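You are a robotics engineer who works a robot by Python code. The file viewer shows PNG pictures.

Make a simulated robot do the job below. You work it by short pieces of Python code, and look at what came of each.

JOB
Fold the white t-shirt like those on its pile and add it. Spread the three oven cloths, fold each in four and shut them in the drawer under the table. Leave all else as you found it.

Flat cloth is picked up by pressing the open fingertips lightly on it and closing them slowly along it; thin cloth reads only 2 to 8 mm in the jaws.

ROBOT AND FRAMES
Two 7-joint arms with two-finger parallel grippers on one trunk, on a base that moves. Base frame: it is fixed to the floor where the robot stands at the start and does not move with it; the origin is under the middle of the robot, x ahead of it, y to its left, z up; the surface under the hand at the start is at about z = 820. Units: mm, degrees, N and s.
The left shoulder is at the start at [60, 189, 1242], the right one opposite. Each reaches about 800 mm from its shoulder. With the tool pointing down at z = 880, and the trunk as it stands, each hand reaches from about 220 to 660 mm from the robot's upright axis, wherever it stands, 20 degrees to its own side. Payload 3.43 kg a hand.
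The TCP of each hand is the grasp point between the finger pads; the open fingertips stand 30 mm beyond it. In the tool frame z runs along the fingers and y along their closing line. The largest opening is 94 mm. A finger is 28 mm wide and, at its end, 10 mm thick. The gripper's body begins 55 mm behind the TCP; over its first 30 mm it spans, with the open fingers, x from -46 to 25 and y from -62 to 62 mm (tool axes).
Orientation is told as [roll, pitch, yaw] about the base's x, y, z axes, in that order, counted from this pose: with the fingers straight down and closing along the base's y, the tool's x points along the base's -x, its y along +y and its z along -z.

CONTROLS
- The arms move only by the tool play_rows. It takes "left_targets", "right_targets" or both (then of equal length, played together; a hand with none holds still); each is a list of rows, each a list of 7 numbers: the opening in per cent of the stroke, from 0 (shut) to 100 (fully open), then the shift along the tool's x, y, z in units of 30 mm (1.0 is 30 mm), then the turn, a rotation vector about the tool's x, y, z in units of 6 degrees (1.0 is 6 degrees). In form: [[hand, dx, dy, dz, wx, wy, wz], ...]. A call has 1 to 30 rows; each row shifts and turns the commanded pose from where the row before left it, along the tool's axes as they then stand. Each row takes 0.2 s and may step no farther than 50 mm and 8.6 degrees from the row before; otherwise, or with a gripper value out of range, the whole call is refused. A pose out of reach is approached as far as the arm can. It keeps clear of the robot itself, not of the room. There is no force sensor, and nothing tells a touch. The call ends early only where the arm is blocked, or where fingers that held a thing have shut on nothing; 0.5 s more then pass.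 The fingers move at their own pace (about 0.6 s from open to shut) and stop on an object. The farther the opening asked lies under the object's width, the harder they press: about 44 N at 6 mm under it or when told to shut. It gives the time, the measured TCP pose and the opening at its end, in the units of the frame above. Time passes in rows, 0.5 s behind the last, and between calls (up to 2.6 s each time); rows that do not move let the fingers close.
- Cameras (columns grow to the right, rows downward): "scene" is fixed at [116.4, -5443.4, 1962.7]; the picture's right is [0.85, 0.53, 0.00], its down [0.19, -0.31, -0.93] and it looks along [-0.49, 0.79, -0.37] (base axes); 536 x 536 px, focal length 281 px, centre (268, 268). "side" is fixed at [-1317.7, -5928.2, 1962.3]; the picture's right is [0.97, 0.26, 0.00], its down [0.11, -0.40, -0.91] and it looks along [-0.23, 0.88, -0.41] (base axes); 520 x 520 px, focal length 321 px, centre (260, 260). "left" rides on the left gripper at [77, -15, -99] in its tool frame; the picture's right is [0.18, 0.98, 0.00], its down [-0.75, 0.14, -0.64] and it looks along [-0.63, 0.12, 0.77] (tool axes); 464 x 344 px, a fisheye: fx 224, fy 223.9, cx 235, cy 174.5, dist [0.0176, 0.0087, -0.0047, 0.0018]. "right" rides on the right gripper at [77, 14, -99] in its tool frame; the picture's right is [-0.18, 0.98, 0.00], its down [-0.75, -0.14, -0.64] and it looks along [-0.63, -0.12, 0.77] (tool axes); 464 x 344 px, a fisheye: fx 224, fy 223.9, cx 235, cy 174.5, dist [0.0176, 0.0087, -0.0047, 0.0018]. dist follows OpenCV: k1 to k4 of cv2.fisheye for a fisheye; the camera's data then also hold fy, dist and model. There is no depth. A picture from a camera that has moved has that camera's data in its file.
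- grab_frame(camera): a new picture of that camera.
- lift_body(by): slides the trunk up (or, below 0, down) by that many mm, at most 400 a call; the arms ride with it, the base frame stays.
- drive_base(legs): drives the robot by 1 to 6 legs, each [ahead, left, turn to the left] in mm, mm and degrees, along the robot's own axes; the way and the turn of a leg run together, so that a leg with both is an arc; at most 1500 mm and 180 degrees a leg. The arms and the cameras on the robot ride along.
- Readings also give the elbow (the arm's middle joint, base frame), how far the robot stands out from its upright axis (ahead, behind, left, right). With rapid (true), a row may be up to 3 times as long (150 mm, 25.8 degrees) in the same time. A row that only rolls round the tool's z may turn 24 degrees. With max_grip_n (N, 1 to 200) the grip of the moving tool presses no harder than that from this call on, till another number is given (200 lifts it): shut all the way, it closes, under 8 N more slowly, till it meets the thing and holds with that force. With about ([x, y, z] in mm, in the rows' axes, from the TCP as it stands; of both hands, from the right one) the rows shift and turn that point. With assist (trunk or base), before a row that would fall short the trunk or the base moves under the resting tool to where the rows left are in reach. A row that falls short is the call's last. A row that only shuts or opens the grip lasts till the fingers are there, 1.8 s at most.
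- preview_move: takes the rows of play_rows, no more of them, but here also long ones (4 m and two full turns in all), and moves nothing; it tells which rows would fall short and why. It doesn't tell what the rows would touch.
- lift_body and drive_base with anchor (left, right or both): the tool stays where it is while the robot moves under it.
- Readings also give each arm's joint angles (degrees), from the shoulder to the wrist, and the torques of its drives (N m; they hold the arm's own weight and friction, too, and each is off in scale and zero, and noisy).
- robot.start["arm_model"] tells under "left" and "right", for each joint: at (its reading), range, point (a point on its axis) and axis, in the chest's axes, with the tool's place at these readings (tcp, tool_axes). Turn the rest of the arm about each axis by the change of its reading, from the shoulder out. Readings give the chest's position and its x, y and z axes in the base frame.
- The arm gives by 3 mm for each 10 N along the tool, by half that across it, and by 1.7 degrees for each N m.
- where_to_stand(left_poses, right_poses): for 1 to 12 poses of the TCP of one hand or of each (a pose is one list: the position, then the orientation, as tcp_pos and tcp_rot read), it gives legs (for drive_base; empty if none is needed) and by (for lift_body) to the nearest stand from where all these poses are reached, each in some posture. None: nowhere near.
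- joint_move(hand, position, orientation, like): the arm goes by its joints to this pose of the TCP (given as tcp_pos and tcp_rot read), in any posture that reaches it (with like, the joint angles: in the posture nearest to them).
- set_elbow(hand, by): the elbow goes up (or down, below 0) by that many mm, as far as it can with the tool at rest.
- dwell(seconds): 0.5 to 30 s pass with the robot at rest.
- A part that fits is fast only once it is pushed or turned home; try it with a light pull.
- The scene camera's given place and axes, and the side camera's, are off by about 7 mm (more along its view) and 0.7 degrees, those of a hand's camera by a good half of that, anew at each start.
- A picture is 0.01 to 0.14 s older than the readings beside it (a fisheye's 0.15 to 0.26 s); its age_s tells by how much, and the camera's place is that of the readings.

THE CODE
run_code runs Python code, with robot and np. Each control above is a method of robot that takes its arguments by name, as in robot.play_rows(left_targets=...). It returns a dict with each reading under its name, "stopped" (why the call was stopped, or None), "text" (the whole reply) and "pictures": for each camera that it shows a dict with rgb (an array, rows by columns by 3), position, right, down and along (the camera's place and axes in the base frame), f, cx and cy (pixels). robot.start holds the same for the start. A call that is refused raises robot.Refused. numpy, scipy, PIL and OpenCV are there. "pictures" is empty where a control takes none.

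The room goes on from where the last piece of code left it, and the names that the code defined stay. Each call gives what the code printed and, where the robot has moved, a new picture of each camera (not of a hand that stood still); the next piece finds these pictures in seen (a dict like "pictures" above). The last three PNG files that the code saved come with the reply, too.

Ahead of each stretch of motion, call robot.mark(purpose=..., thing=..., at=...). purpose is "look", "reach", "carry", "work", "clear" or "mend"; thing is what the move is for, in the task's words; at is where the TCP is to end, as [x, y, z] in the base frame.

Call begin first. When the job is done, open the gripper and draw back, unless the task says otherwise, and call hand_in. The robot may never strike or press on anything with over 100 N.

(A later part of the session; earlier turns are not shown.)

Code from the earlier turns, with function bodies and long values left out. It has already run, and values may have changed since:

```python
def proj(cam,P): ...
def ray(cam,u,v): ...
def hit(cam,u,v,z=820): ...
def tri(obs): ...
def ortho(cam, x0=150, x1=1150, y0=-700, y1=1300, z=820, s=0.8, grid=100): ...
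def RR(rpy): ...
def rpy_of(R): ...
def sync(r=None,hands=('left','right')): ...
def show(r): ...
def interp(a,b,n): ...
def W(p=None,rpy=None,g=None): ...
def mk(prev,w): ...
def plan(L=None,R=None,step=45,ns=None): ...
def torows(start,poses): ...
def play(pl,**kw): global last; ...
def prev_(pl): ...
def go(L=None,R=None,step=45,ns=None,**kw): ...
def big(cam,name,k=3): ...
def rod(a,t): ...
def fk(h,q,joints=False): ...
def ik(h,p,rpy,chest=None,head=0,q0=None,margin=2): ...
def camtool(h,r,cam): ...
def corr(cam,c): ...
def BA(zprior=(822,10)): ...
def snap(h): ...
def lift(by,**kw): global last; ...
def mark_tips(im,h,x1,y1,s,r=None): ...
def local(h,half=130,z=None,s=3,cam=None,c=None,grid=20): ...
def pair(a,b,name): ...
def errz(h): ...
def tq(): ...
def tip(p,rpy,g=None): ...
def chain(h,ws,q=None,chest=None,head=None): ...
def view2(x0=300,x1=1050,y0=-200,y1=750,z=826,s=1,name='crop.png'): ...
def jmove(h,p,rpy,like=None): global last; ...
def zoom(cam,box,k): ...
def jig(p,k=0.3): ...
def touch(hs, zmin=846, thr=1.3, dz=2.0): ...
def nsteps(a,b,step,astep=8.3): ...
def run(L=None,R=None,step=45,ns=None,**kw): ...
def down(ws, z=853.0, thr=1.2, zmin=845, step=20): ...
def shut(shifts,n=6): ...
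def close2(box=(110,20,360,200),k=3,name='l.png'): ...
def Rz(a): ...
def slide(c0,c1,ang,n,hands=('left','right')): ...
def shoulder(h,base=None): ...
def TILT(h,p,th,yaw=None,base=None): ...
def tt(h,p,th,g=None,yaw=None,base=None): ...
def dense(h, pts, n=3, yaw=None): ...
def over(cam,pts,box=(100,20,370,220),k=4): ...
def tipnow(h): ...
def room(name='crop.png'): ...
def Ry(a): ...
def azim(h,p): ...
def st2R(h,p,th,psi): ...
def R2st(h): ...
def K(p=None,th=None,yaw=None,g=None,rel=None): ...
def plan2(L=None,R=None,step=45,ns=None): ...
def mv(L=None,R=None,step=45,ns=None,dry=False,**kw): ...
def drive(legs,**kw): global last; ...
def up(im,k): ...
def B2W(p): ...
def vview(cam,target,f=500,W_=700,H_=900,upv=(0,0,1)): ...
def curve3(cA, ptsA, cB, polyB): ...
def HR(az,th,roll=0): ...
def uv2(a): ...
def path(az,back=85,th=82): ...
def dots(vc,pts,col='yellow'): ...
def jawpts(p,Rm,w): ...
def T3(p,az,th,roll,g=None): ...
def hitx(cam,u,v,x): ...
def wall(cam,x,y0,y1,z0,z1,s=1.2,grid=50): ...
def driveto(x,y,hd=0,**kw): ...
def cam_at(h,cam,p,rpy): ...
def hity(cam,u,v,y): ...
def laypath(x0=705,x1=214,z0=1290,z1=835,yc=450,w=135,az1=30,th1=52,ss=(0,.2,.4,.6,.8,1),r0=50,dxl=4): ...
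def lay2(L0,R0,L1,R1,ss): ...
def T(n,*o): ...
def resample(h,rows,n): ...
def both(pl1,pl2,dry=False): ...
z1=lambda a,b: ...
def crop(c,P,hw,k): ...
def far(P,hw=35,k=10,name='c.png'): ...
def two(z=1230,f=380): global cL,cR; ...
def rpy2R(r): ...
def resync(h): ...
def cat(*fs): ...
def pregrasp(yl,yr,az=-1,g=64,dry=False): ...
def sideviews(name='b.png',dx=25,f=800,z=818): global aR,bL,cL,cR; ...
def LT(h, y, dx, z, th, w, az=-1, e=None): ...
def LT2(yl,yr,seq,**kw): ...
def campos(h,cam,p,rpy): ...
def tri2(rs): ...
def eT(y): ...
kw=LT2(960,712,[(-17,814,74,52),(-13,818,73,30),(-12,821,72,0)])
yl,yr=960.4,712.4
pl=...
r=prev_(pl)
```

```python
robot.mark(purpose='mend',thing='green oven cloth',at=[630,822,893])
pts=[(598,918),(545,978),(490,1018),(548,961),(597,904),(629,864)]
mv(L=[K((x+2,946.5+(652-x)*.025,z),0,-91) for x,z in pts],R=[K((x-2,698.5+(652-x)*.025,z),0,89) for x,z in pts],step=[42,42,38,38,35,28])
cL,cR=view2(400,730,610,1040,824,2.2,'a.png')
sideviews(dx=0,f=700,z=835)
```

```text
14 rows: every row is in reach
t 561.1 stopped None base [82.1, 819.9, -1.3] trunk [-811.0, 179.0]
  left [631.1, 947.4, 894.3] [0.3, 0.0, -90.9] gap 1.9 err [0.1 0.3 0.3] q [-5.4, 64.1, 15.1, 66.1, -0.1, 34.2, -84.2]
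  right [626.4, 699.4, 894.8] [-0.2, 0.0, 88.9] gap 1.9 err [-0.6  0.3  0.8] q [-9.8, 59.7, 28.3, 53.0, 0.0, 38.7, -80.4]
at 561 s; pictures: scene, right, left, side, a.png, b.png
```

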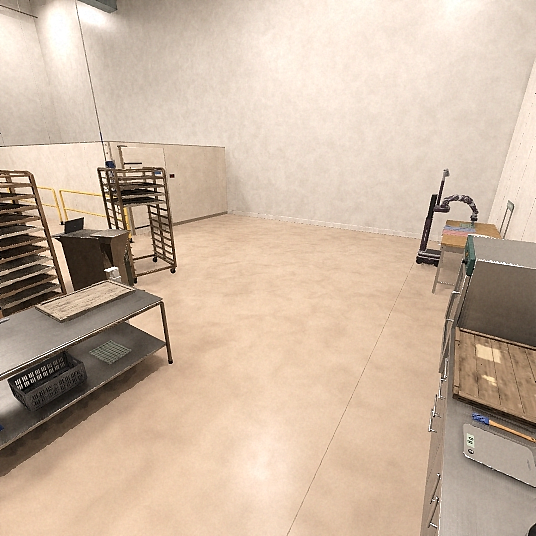

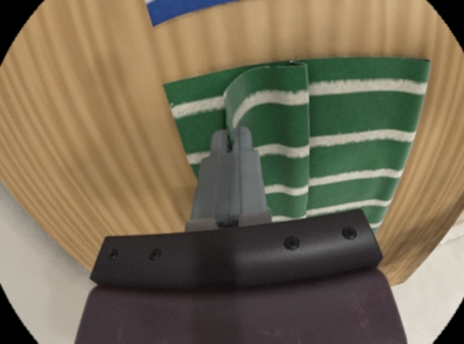

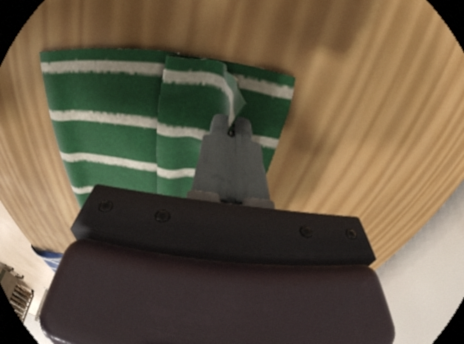

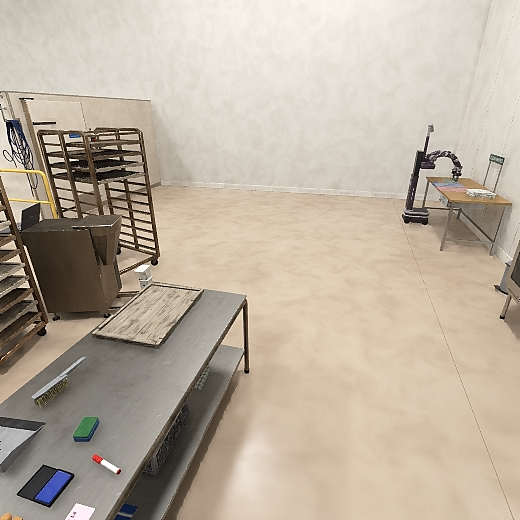

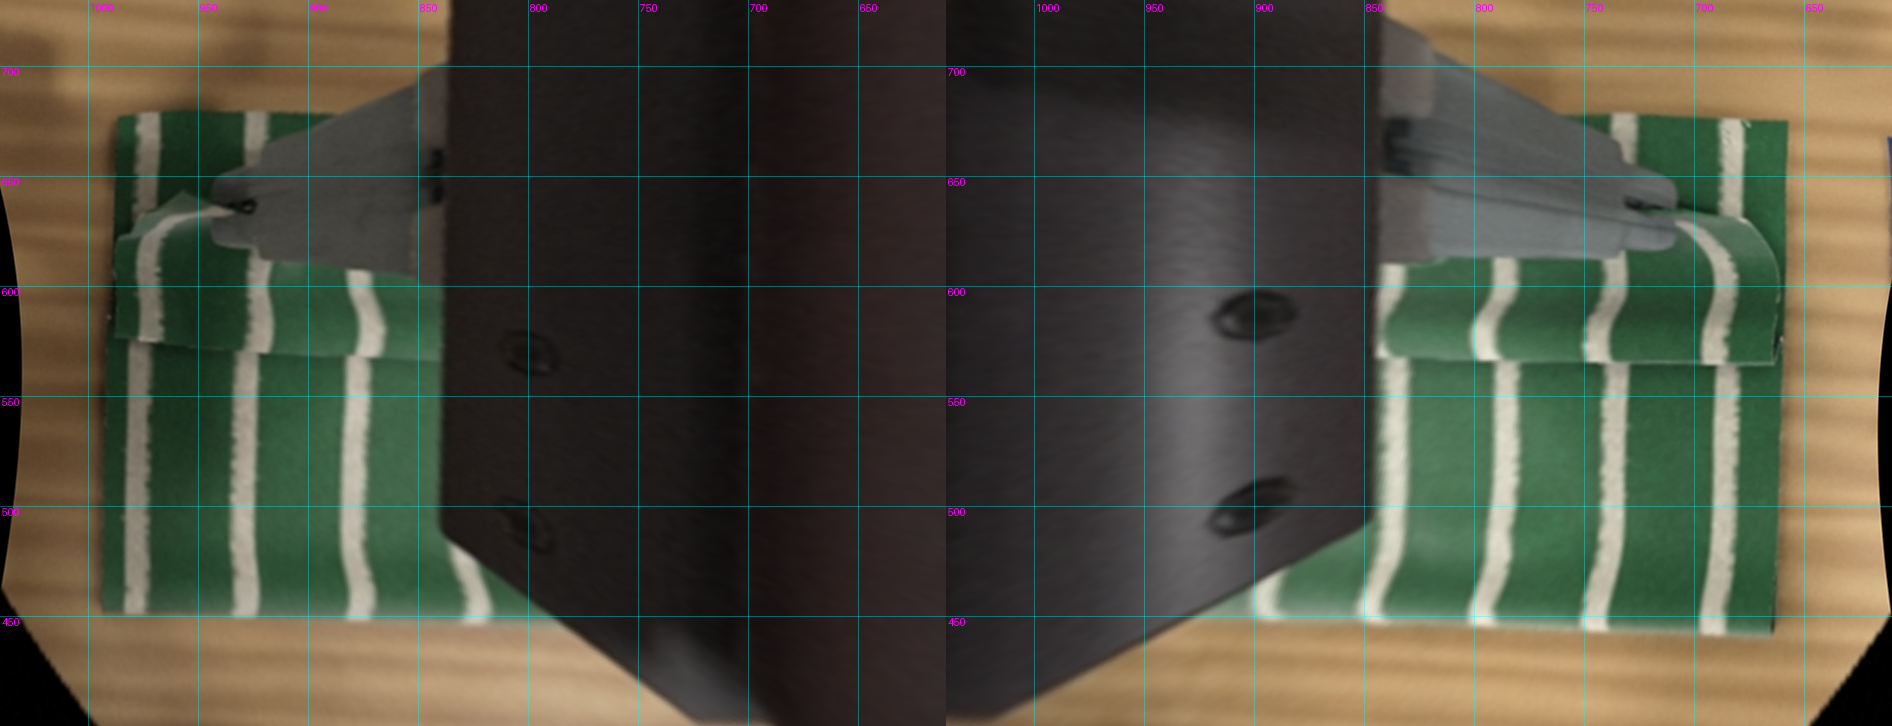

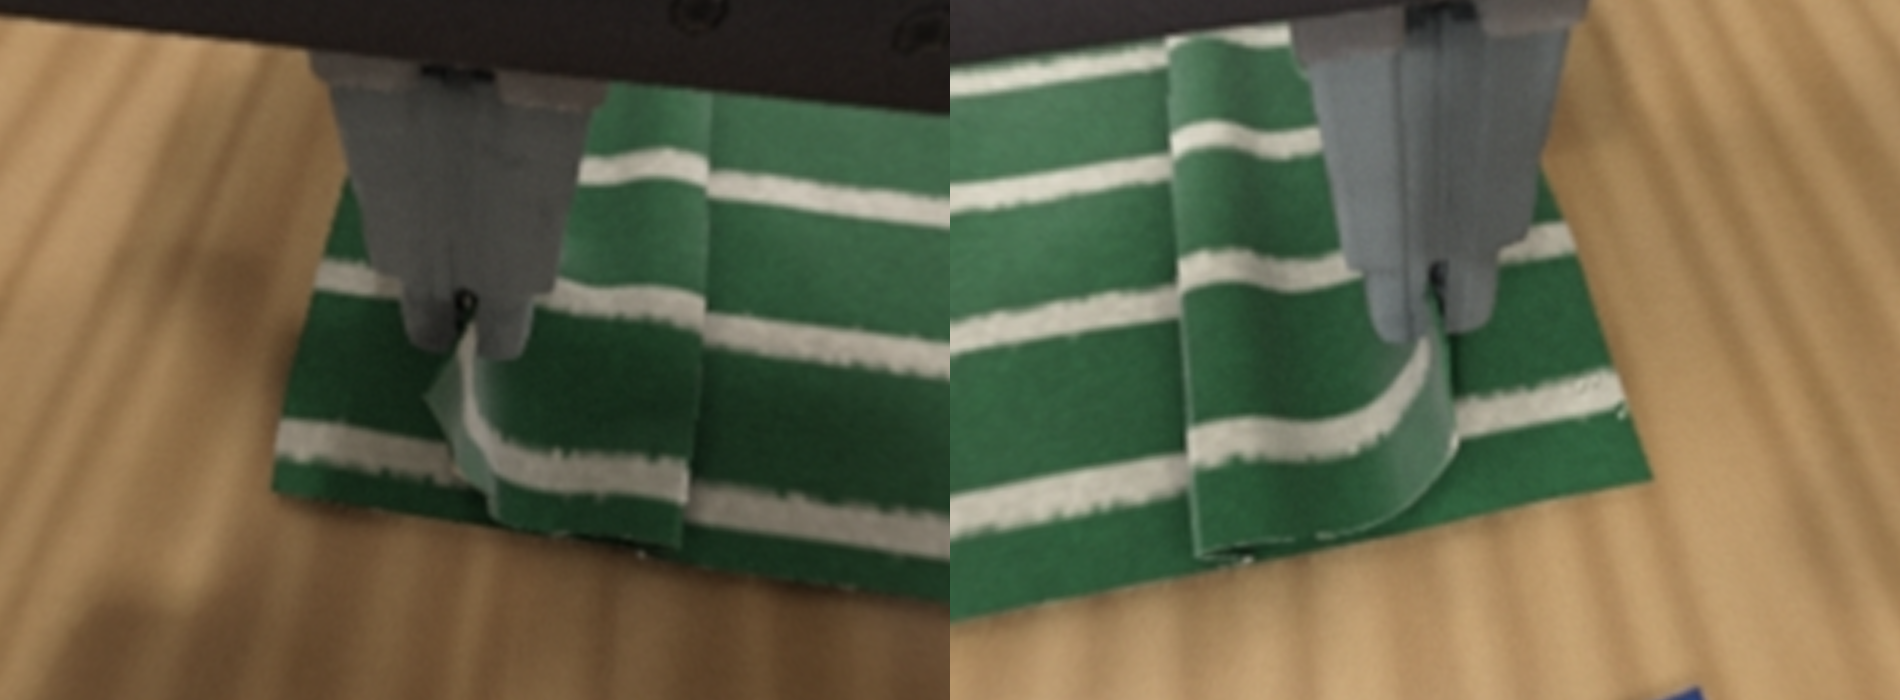

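```python
pts=[(600,915),(545,973),(485,1028),(432,1040),(378,988)]
def KK(pts,x0=652,yl=946.5,yr=698.5,d=2,sl=.025,g=None,yaw=-1):
    return dict(L=[K((x+d,yl+(x0-x)*sl,z),0,-90+yaw,g) for x,z in pts],R=[K((x-d,yr+(x0-x)*sl,z),0,90+yaw,g) for x,z in pts])
pts+= [(450,985),(528,980),(596,902),(629,863)]
mv(**KK(pts),step=[42,42,42,38,40,38,40,35,28])
cL,cR=view2(400,730,610,1040,824,2.2,'a.png')
sideviews(dx=0,f=700,z=835)
```

```text
19 rows: every row is in reach
t 565.5 stopped None base [82.1, 819.9, -1.3] trunk [-811.0, 179.0]
  left [631.6, 947.0, 893.4] [0.3, 0.0, -90.9] gap 1.9 err [ 0.6 -0.1  0.4] q [-5.4, 63.5, 17.1, 64.4, -0.1, 34.6, -84.2]
  right [626.4, 698.9, 893.4] [-0.2, 0.0, 88.9] gap 1.9 err [-0.6 -0.2  0.4] q [-9.7, 59.8, 28.6, 52.7, 0.0, 38.6, -80.4]
at 566 s; pictures: scene, side, a.png, b.png
```

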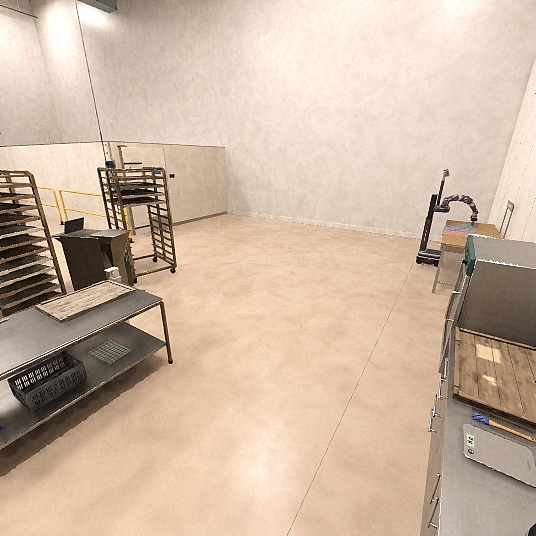

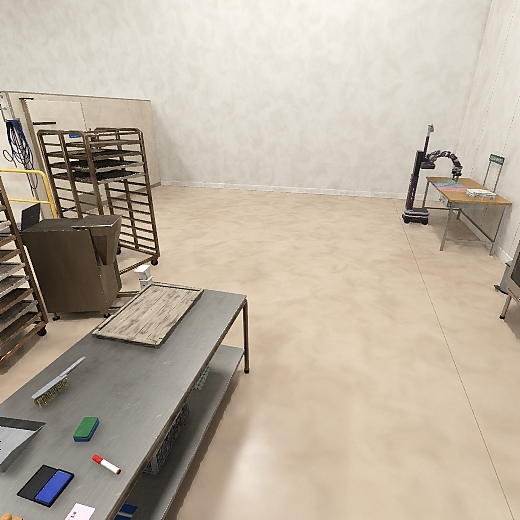

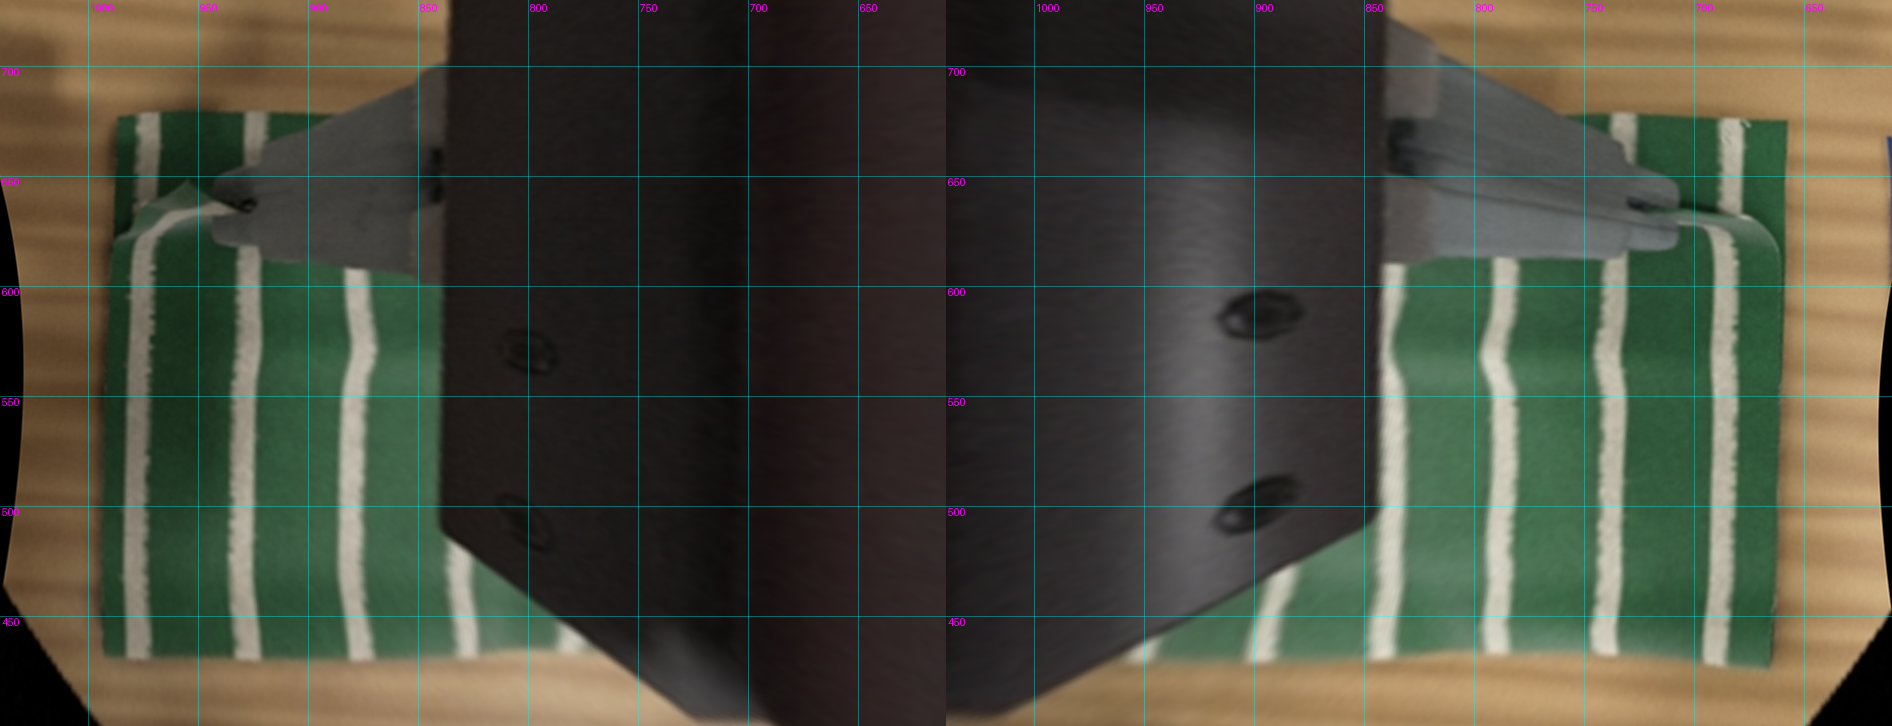

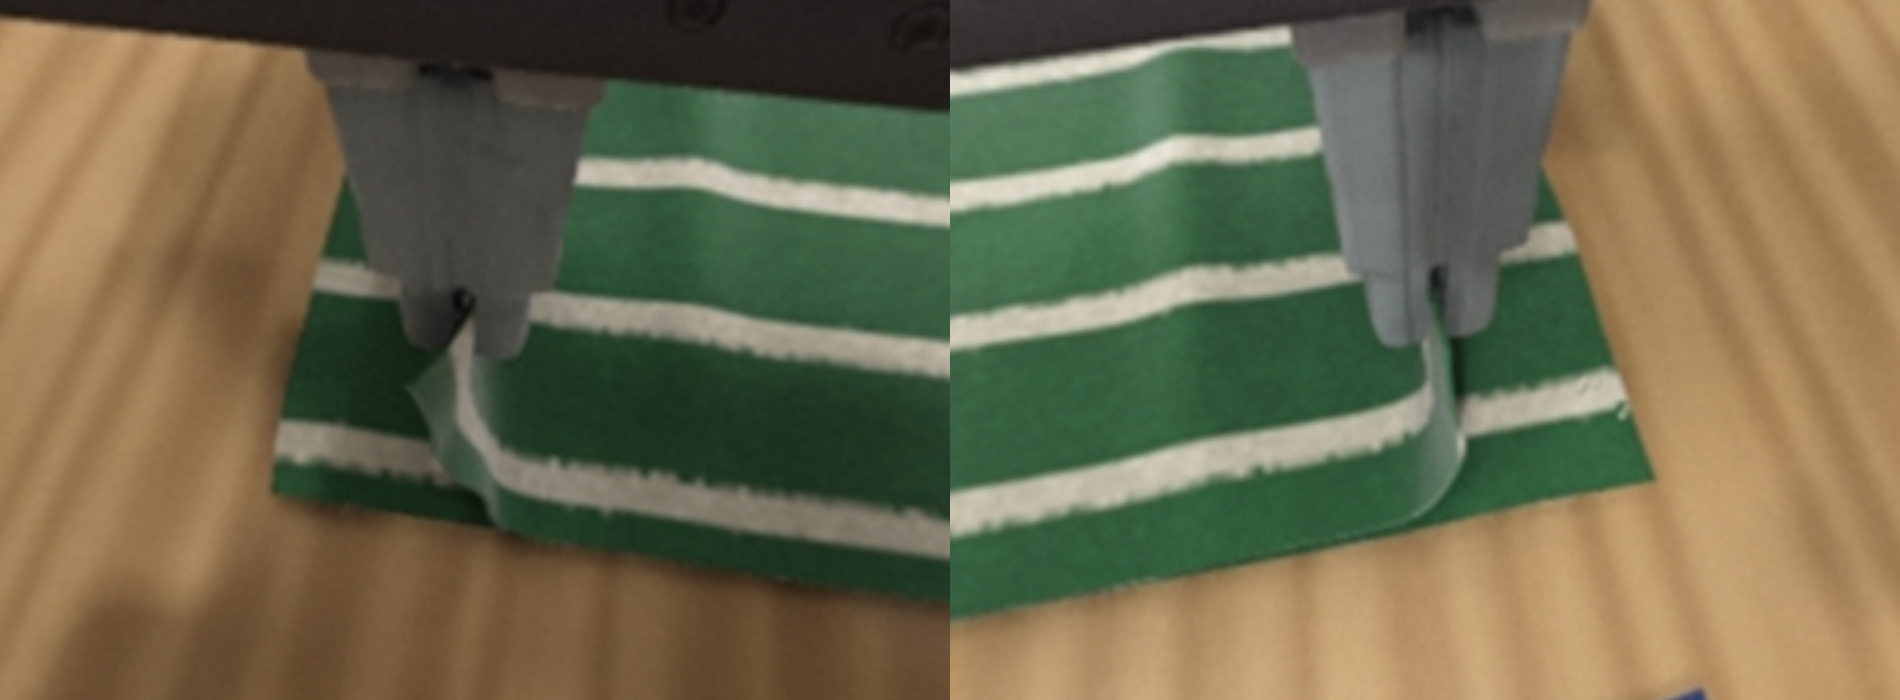

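```python
robot.mark(purpose='work',thing='green oven cloth',at=[657,822,866])
mv(L=[K((646,946.5,846),0,-91),K((659,946.3,836),1,-91)],R=[K((642,698,846),0,89),K((655,697.5,836),1,89)],step=20)
robot.mark(purpose='clear',thing='green oven cloth',at=[660,822,950])
mv(L=[K((661,946.3,836),2,-91,32),K((690,946,838),5,-91,32),K((692,946,865),5,-91,32),K((655,940,925),2,-85,32)],R=[K((657,697.5,836),2,89,32),K((686,697,838),5,89,32),K((688,697,865),5,89,32),K((660,705,925),2,96,32)],step=[20,15,30,40],ns=[2,0,0,0])
cL,cR=view2(400,730,610,1040,825,2.2,'a.png')
```

```text
3 rows: every row is in reach
t 566.8 stopped None base [82.1, 819.9, -1.3] trunk [-811.0, 179.0]
  left [659.1, 946.7, 866.1] [1.0, -0.2, -90.9] gap 1.9 err [0.6 0.3 0.1] q [-5.1, 73.8, 12.7, 53.7, 0.2, 38.7, -84.8]
  right [654.5, 697.5, 866.7] [-0.9, -0.1, 89.0] gap 1.9 err [0.  0.1 0.7] q [-9.1, 71.3, 22.3, 42.7, -0.1, 42.6, -81.0]
7 rows: every row is in reach
t 569.5 stopped None base [82.1, 819.9, -1.3] trunk [-811.0, 179.0]
  left [653.3, 940.8, 955.9] [1.7, -0.5, -84.8] gap 30.5 err [-0.7  0.7  0.9] q [-5.8, 57.7, 14.8, 65.0, 0.1, 40.6, -77.8]
  right [657.8, 704.6, 956.0] [-2.0, 0.1, 96.0] gap 29.9 err [-1.2 -0.3  1. ] q [-9.9, 56.3, 24.2, 51.7, -0.3, 45.7, -87.1]
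at 569 s; pictures: scene, right, left, side, a.png
```

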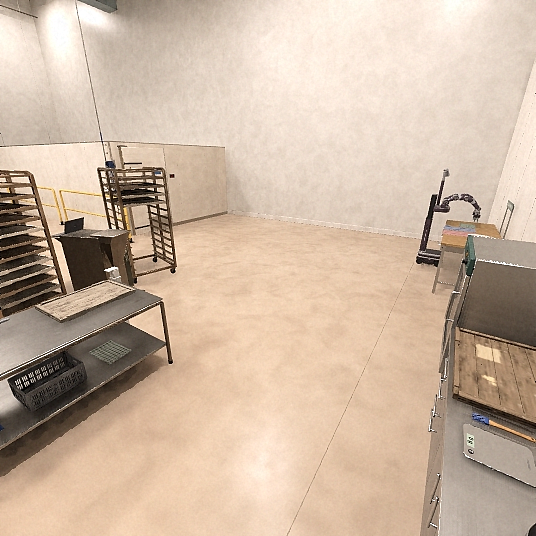

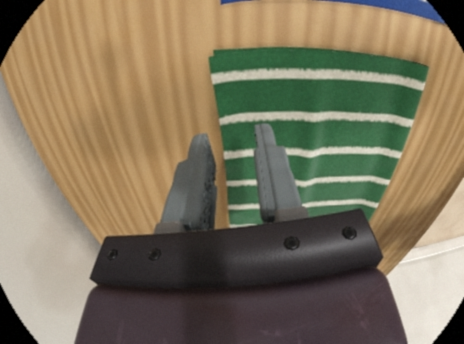

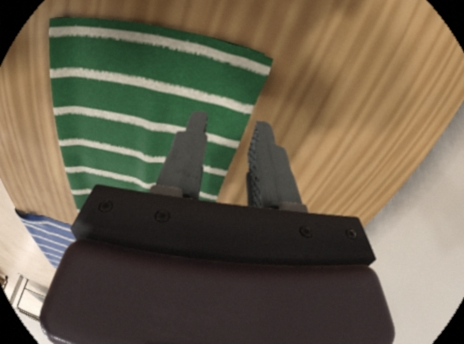

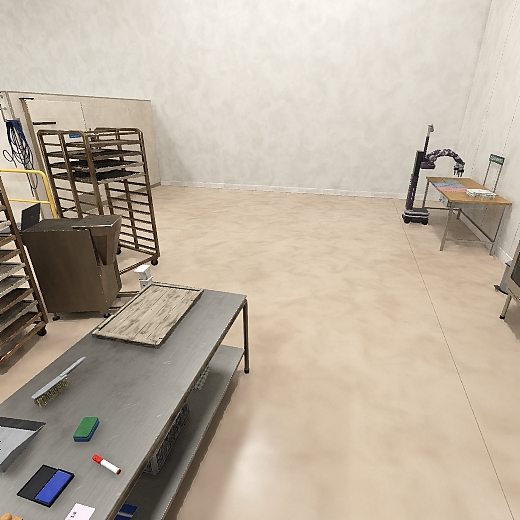

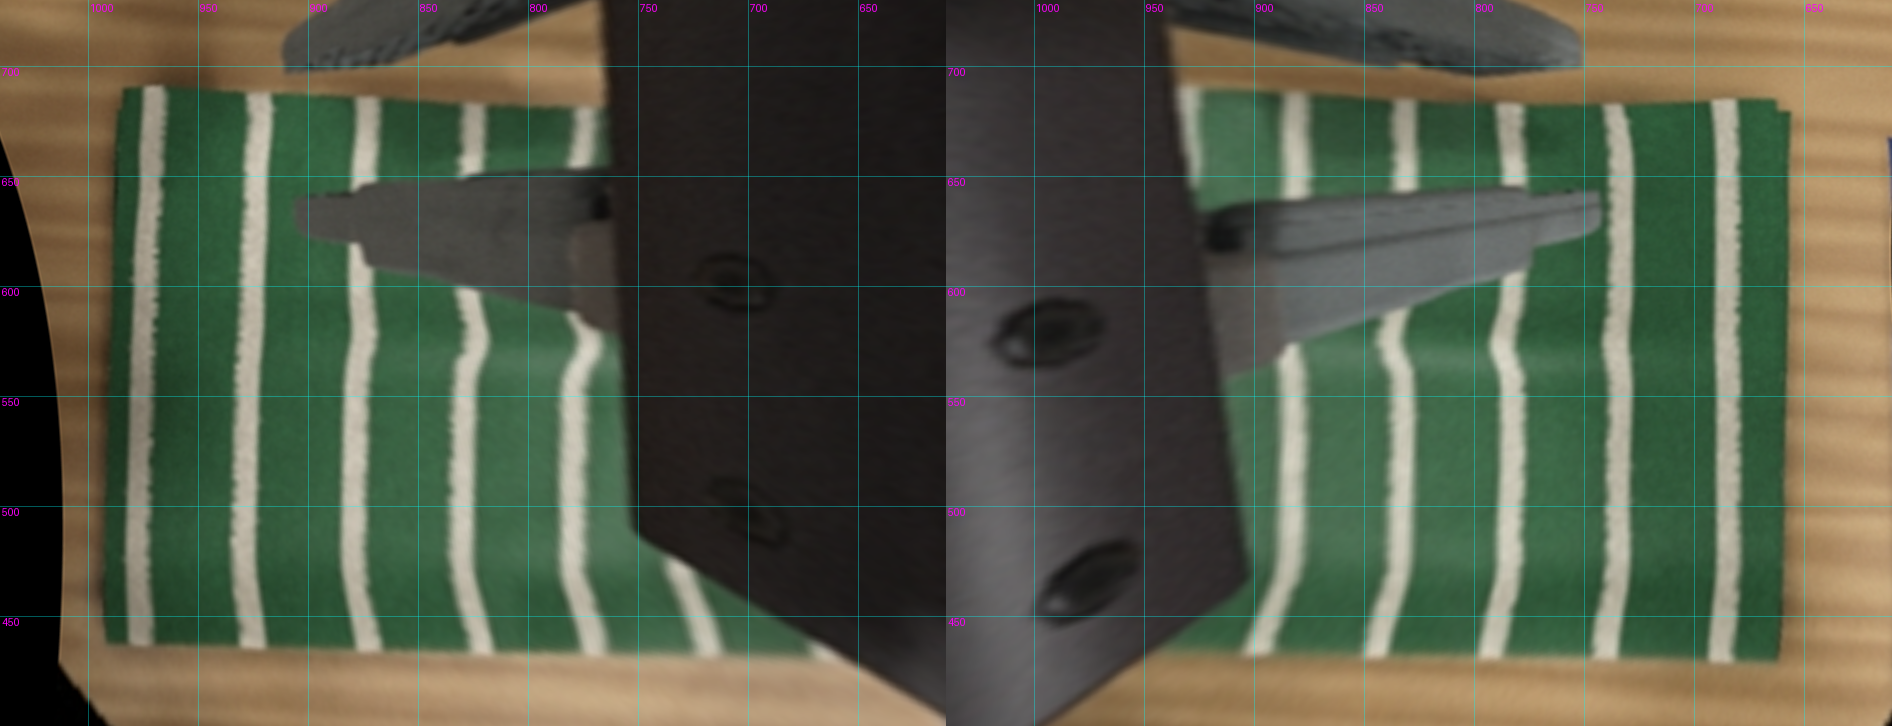

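```python
robot.mark(purpose='reach',thing='green oven cloth',at=[561,824,856])
def pressrot(c0,a0=-1,dx=35,dy=110,z=855.5):
    pL=c0+(Rz(a0)@[-dx,dy,0])[:2];pR=c0+(Rz(a0)@[dx,-dy,0])[:2]
    mv(L=[K((*pL,862),0,-90+a0,100)],R=[K((*pR,862),0,90+a0,100)],ns=[4])
    down({'left':(pL,[0,0,-90+a0],100),'right':(pR,[0,0,90+a0],100)},z=z,thr=2)
c0=np.array([561,824.]);pressrot(c0)
pl=slide(c0,np.array([480,852.]),-90,20);r=prev_(pl)
```

```text
4 rows: every row is in reach
t 571.4 stopped None base [82.1, 819.9, -1.3] trunk [-811.0, 179.0]
  left [527.8, 933.8, 892.8] [0.0, -0.1, -91.0] gap 93.5 err [-0.1 -0.8  0.8] q [-9.1, 46.8, 30.3, 86.4, 0.3, 16.3, -81.0]
  right [594.3, 713.2, 892.6] [0.0, 0.0, 89.0] gap 94.0 err [ 0.2 -0.2  0.6] q [-12.0, 53.6, 33.3, 60.0, 0.0, 32.9, -78.3]
t 572.7 stopped None base [82.1, 819.9, -1.3] trunk [-811.0, 179.0]
  left [528.1, 934.5, 856.5] [0.0, -0.1, -91.0] gap 93.5 err [ 0.2 -0.1  1. ] q [-9.0, 53.1, 30.8, 81.9, 0.4, 14.0, -81.2]
  right [594.2, 713.2, 857.0] [-0.2, 0.0, 89.1] gap 94.0 err [ 0.1 -0.2  1.5] q [-12.0, 59.9, 32.7, 56.1, 0.0, 30.9, -78.3]
t 573.2 stopped None base [82.1, 819.9, -1.3] trunk [-811.0, 179.0]
  left [528.0, 934.5, 854.8] [0.2, -0.1, -91.0] gap 93.6 err [ 0.1 -0.1  1.8] q [-9.0, 53.5, 30.8, 81.5, 0.3, 13.8, -81.0]
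  right [594.2, 713.2, 856.7] [-0.4, 0.0, 89.1] gap 93.9 err [ 0.1 -0.2  3.7] q [-12.0, 60.1, 32.7, 56.0, -0.1, 30.8, -78.3]
t 573.7 stopped None base [82.1, 819.9, -1.3] trunk [-811.0, 179.0]
  left [528.1, 934.6, 854.5] [0.4, -0.1, -91.0] gap 93.5 err [0.2 0.  4. ] q [-9.0, 53.6, 30.8, 81.4, 0.1, 13.7, -80.8]
  right [594.2, 713.2, 856.7] [-0.4, -0.1, 89.1] gap 93.9 err [ 0.1 -0.2  3.7] q [-12.0, 60.2, 32.6, 55.8, 0.0, 30.9, -78.3]
20 rows: every row is in reach
at 574 s; pictures: scene, right, left, side
```

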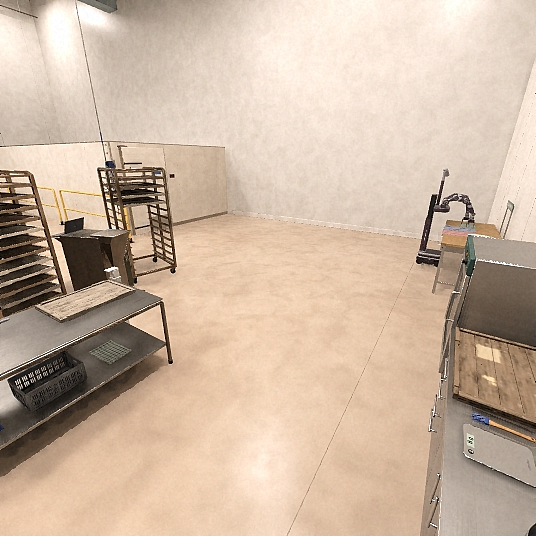

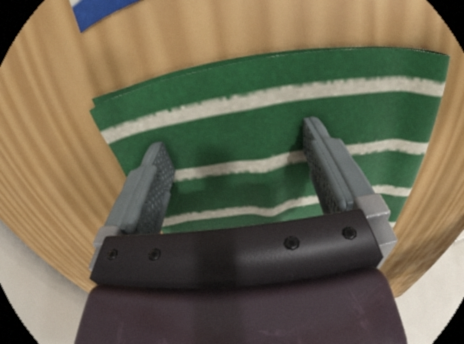

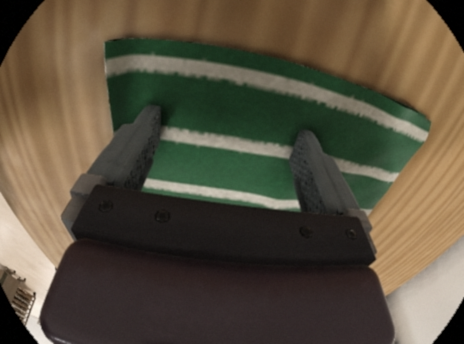

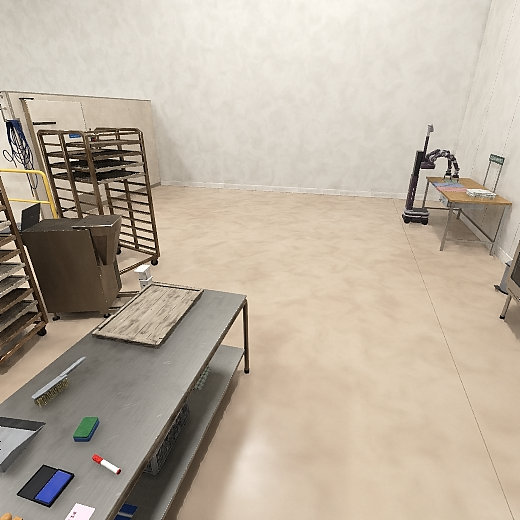

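```python
robot.mark(purpose='work',thing='green oven cloth',at=[480,852,855])
def zramp(pl,dz):
    for h in pl:
        n=len(pl[h])
        for i,w in enumerate(pl[h]): w[0][2]+=dz[h]*(i+1)/n
    return pl
pl=zramp(pl,{'left':1,'right':-2.5})
play({h:pl[h][:9] for h in pl})
cL,cR=view2(300,760,580,1080,825,1.8,'a.png')
```

```text
t 576.0 stopped None base [82.2, 819.9, -1.3] trunk [-811.0, 179.0]
  left [570.0, 942.5, 854.9] [0.3, 0.1, -130.3] gap 93.4 err [-0.2 -0.2  3.9] q [-6.9, 59.0, 26.1, 73.4, 0.1, 21.1, -122.2]
  right [481.3, 729.4, 855.5] [-0.4, -0.1, 49.6] gap 93.9 err [ 0.4 -0.4  3.6] q [-18.0, 43.1, 47.7, 76.7, -1.1, 12.1, -31.6]
at 576 s; pictures: scene, right, left, side, a.png
```

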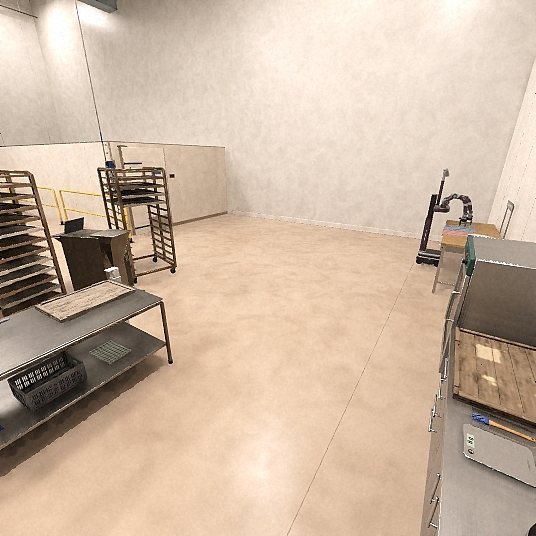

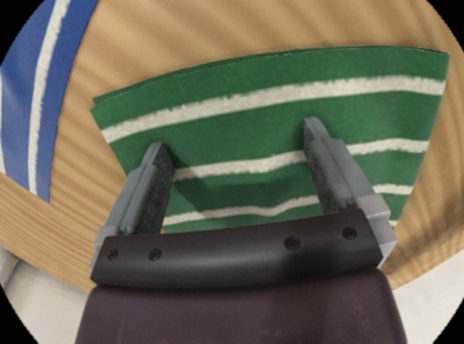

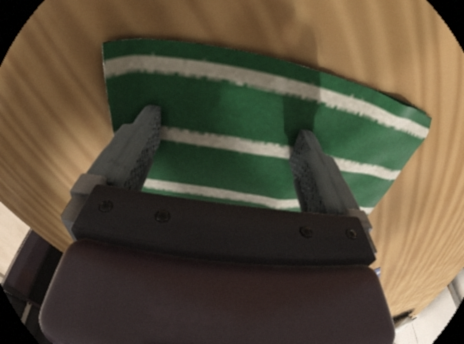

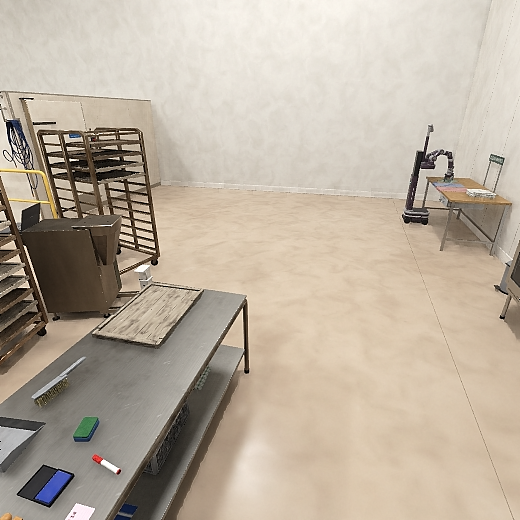

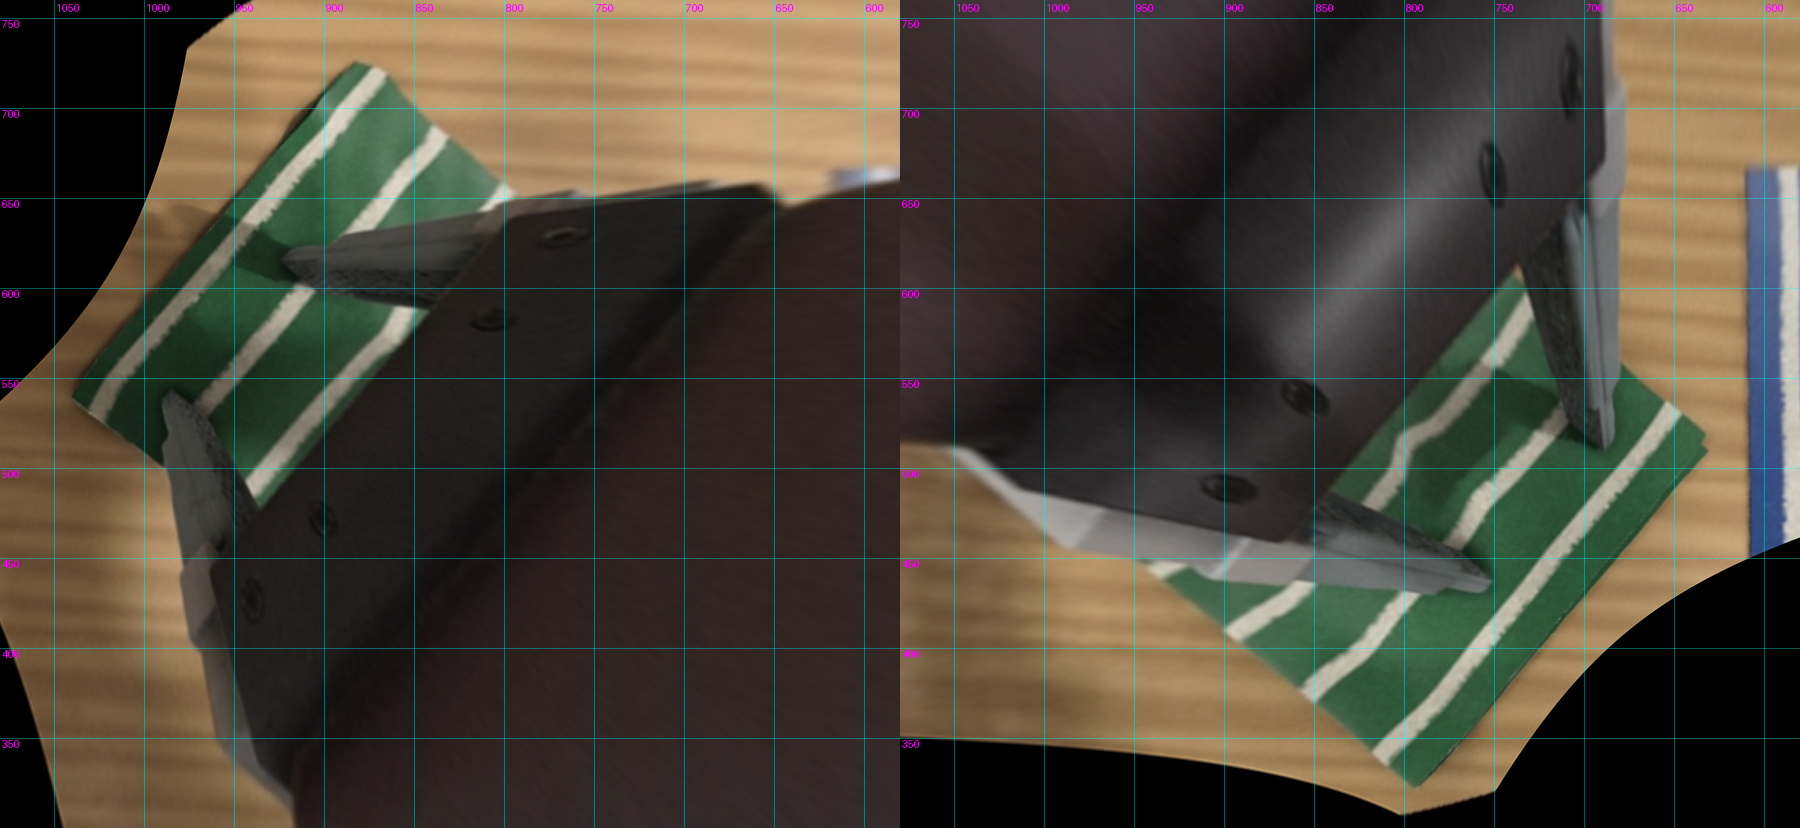

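```python
rest={h:[[w[0]+np.array([25*(i+1)/11,0,0]),w[1],w[2]] for i,w in enumerate(pl[h][9:])] for h in pl}
r=prev_(rest);assert 'every row' in r['text'];play(rest)
driveto(-50,828,-1.3)
cL,cR=view2(160,580,680,1030,825,2.2,'a.png')
```

```text
11 rows: every row is in reach
t 578.6 stopped None base [82.1, 819.9, -1.3] trunk [-811.0, 179.0]
  left [615.9, 884.7, 855.1] [0.0, 0.4, 179.3] gap 93.5 err [ 0.3 -0.4  3.6] q [-13.0, 70.6, 14.6, 62.3, -0.2, 32.0, -166.3]
  right [394.7, 817.6, 854.9] [0.3, -0.1, -0.7] gap 93.8 err [ 0.3 -1.3  4.4] q [-37.6, 37.6, 54.4, 81.2, 1.3, 6.6, 35.8]
t 580.0 stopped None base [-52.2, 826.2, -1.2] trunk [-812.0, 178.0]
  left [482.1, 892.3, 855.1] [0.0, 0.2, 179.2] gap 93.5 err [0. 0. 0.] q [-12.9, 70.7, 14.6, 62.3, 0.0, 32.1, -166.6]
  right [260.5, 826.8, 855.1] [0.3, 0.1, -1.1] gap 94.0 err [0. 0. 0.] q [-37.9, 37.8, 54.2, 81.1, 1.9, 6.8, 35.9]
at 580 s; pictures: scene, right, left, side, a.png
```

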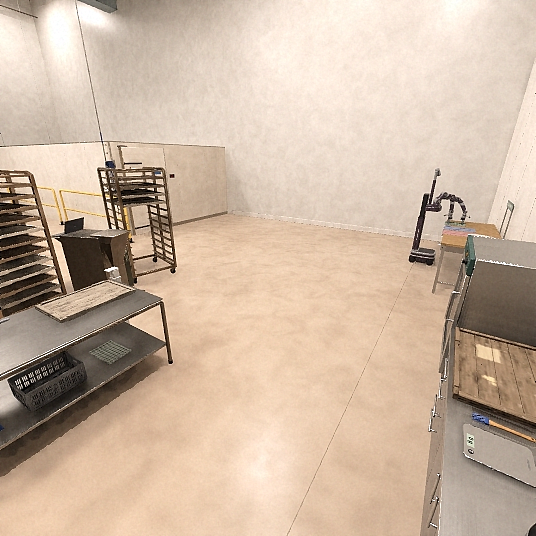

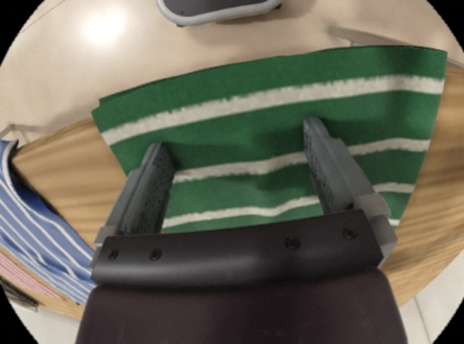

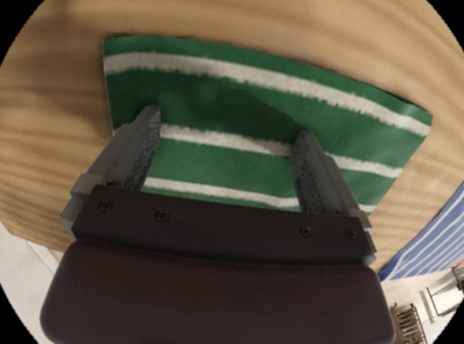

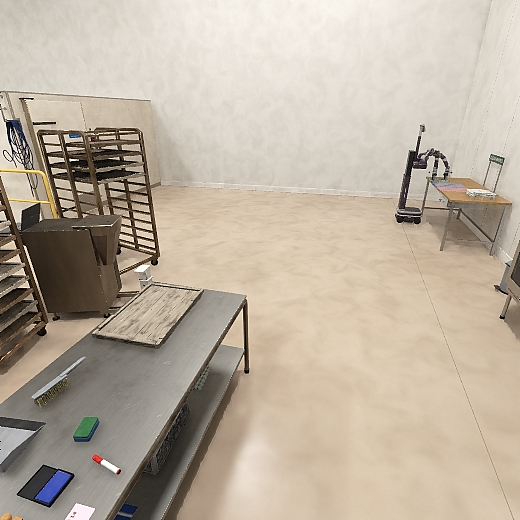

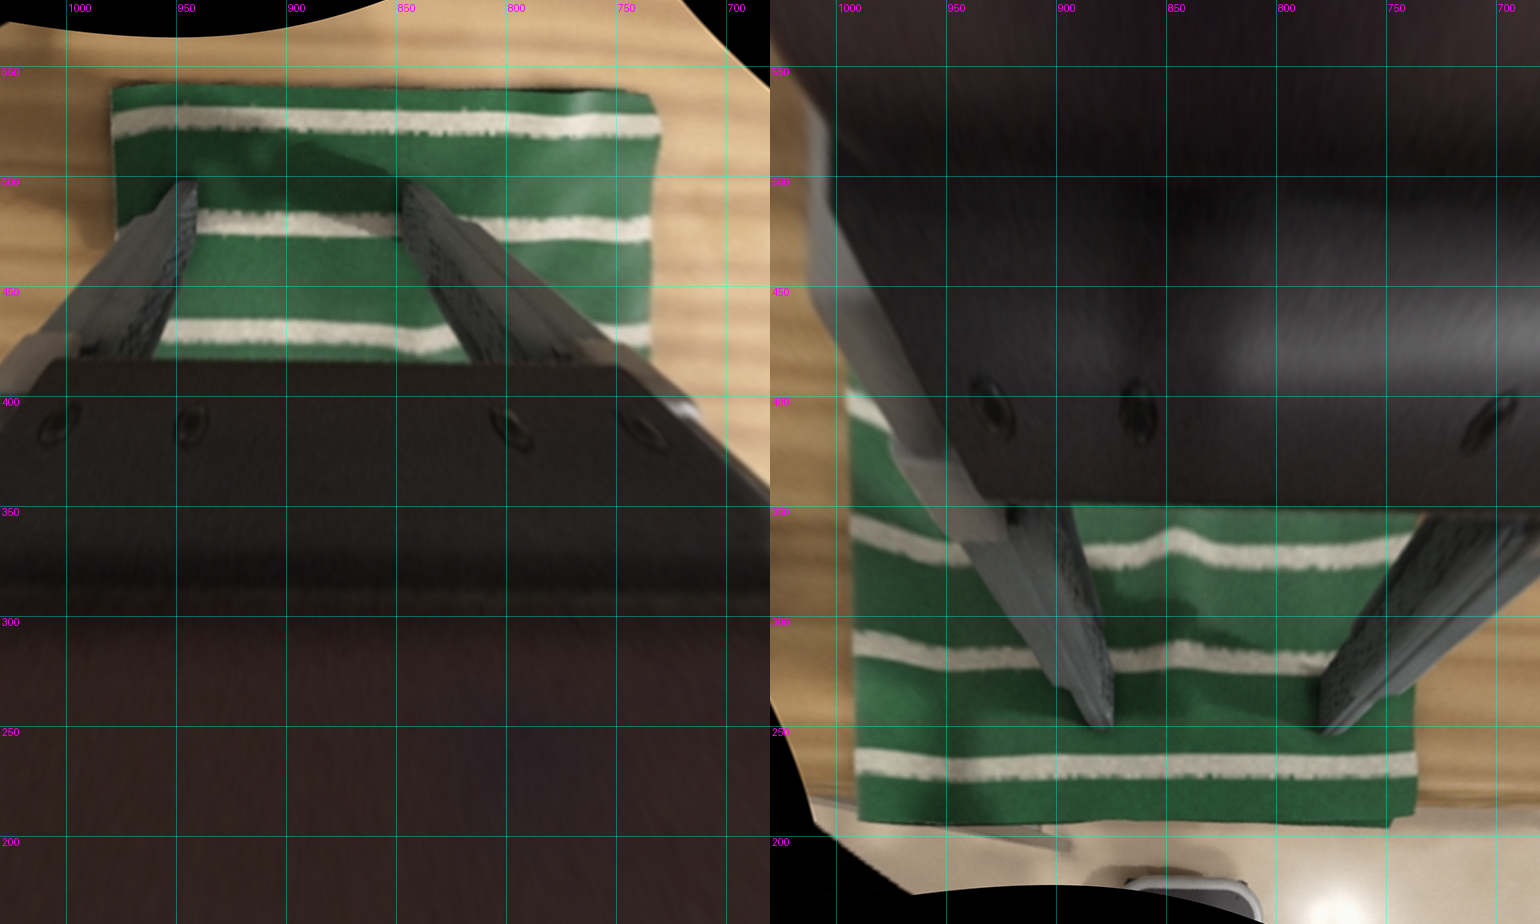

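```python
play(slide(np.array([370,860.]),np.array([357,860.]),0,3))
robot.mark(purpose='reach',thing='green oven cloth',at=[185,861,835])
tl,tr=tipnow('left'),tipnow('right')
mv(L=[K((tl[0],tl[1],855),0,None,100),K((455,935,925),2,-135,80),K((435,958,985),5,-91,64)],R=[K((tr[0]+2,tr[1],855),0,None,100),K((330,775,925),2,45,80),K((430,755,985),5,89,64)],step=[30,45,45])
driveto(-212,860,-1)
cL,cR=view2(150,600,680,1040,825,2.2,'a.png')
```

```text
t 581.6 stopped None base [-52.0, 826.1, -1.2] trunk [-812.0, 178.0]
  left [469.0, 892.6, 855.5] [0.0, 0.3, 179.2] gap 93.5 err [-0.1  0.3  0.4] q [-13.3, 67.7, 16.8, 66.1, -0.2, 29.0, -166.1]
  right [248.2, 827.3, 855.5] [0.3, 0.0, -1.1] gap 94.0 err [0.7 0.5 0.4] q [-39.4, 36.4, 55.4, 83.0, 2.2, 5.0, 37.1]
13 rows: every row is in reach
t 584.8 stopped None base [-52.0, 826.1, -1.2] trunk [-812.0, 178.0]
  left [432.3, 958.4, 1013.9] [5.0, -0.5, -91.0] gap 59.5 err [-0.1  0.1 -1. ] q [-5.9, 33.2, 22.1, 94.0, -0.1, 25.7, -83.7]
  right [427.9, 754.4, 1015.4] [-4.9, -1.5, 89.0] gap 60.1 err [0.4 0.1 0.5] q [-17.1, 28.1, 36.2, 79.0, -0.1, 31.5, -73.0]
t 586.8 stopped None base [-212.1, 856.1, -1.2] trunk [-811.0, 179.0]
  left [272.3, 995.1, 1014.0] [5.0, -0.5, -91.0] gap 59.5 err [0. 0. 0.] q [-6.0, 33.2, 22.1, 93.9, -0.1, 25.7, -83.8]
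  right [268.3, 790.9, 1015.0] [-4.9, -1.5, 89.1] gap 60.1 err [0. 0. 0.] q [-17.1, 28.2, 36.2, 79.0, -0.1, 31.4, -72.9]
at 587 s; pictures: scene, right, left, side, a.png
```

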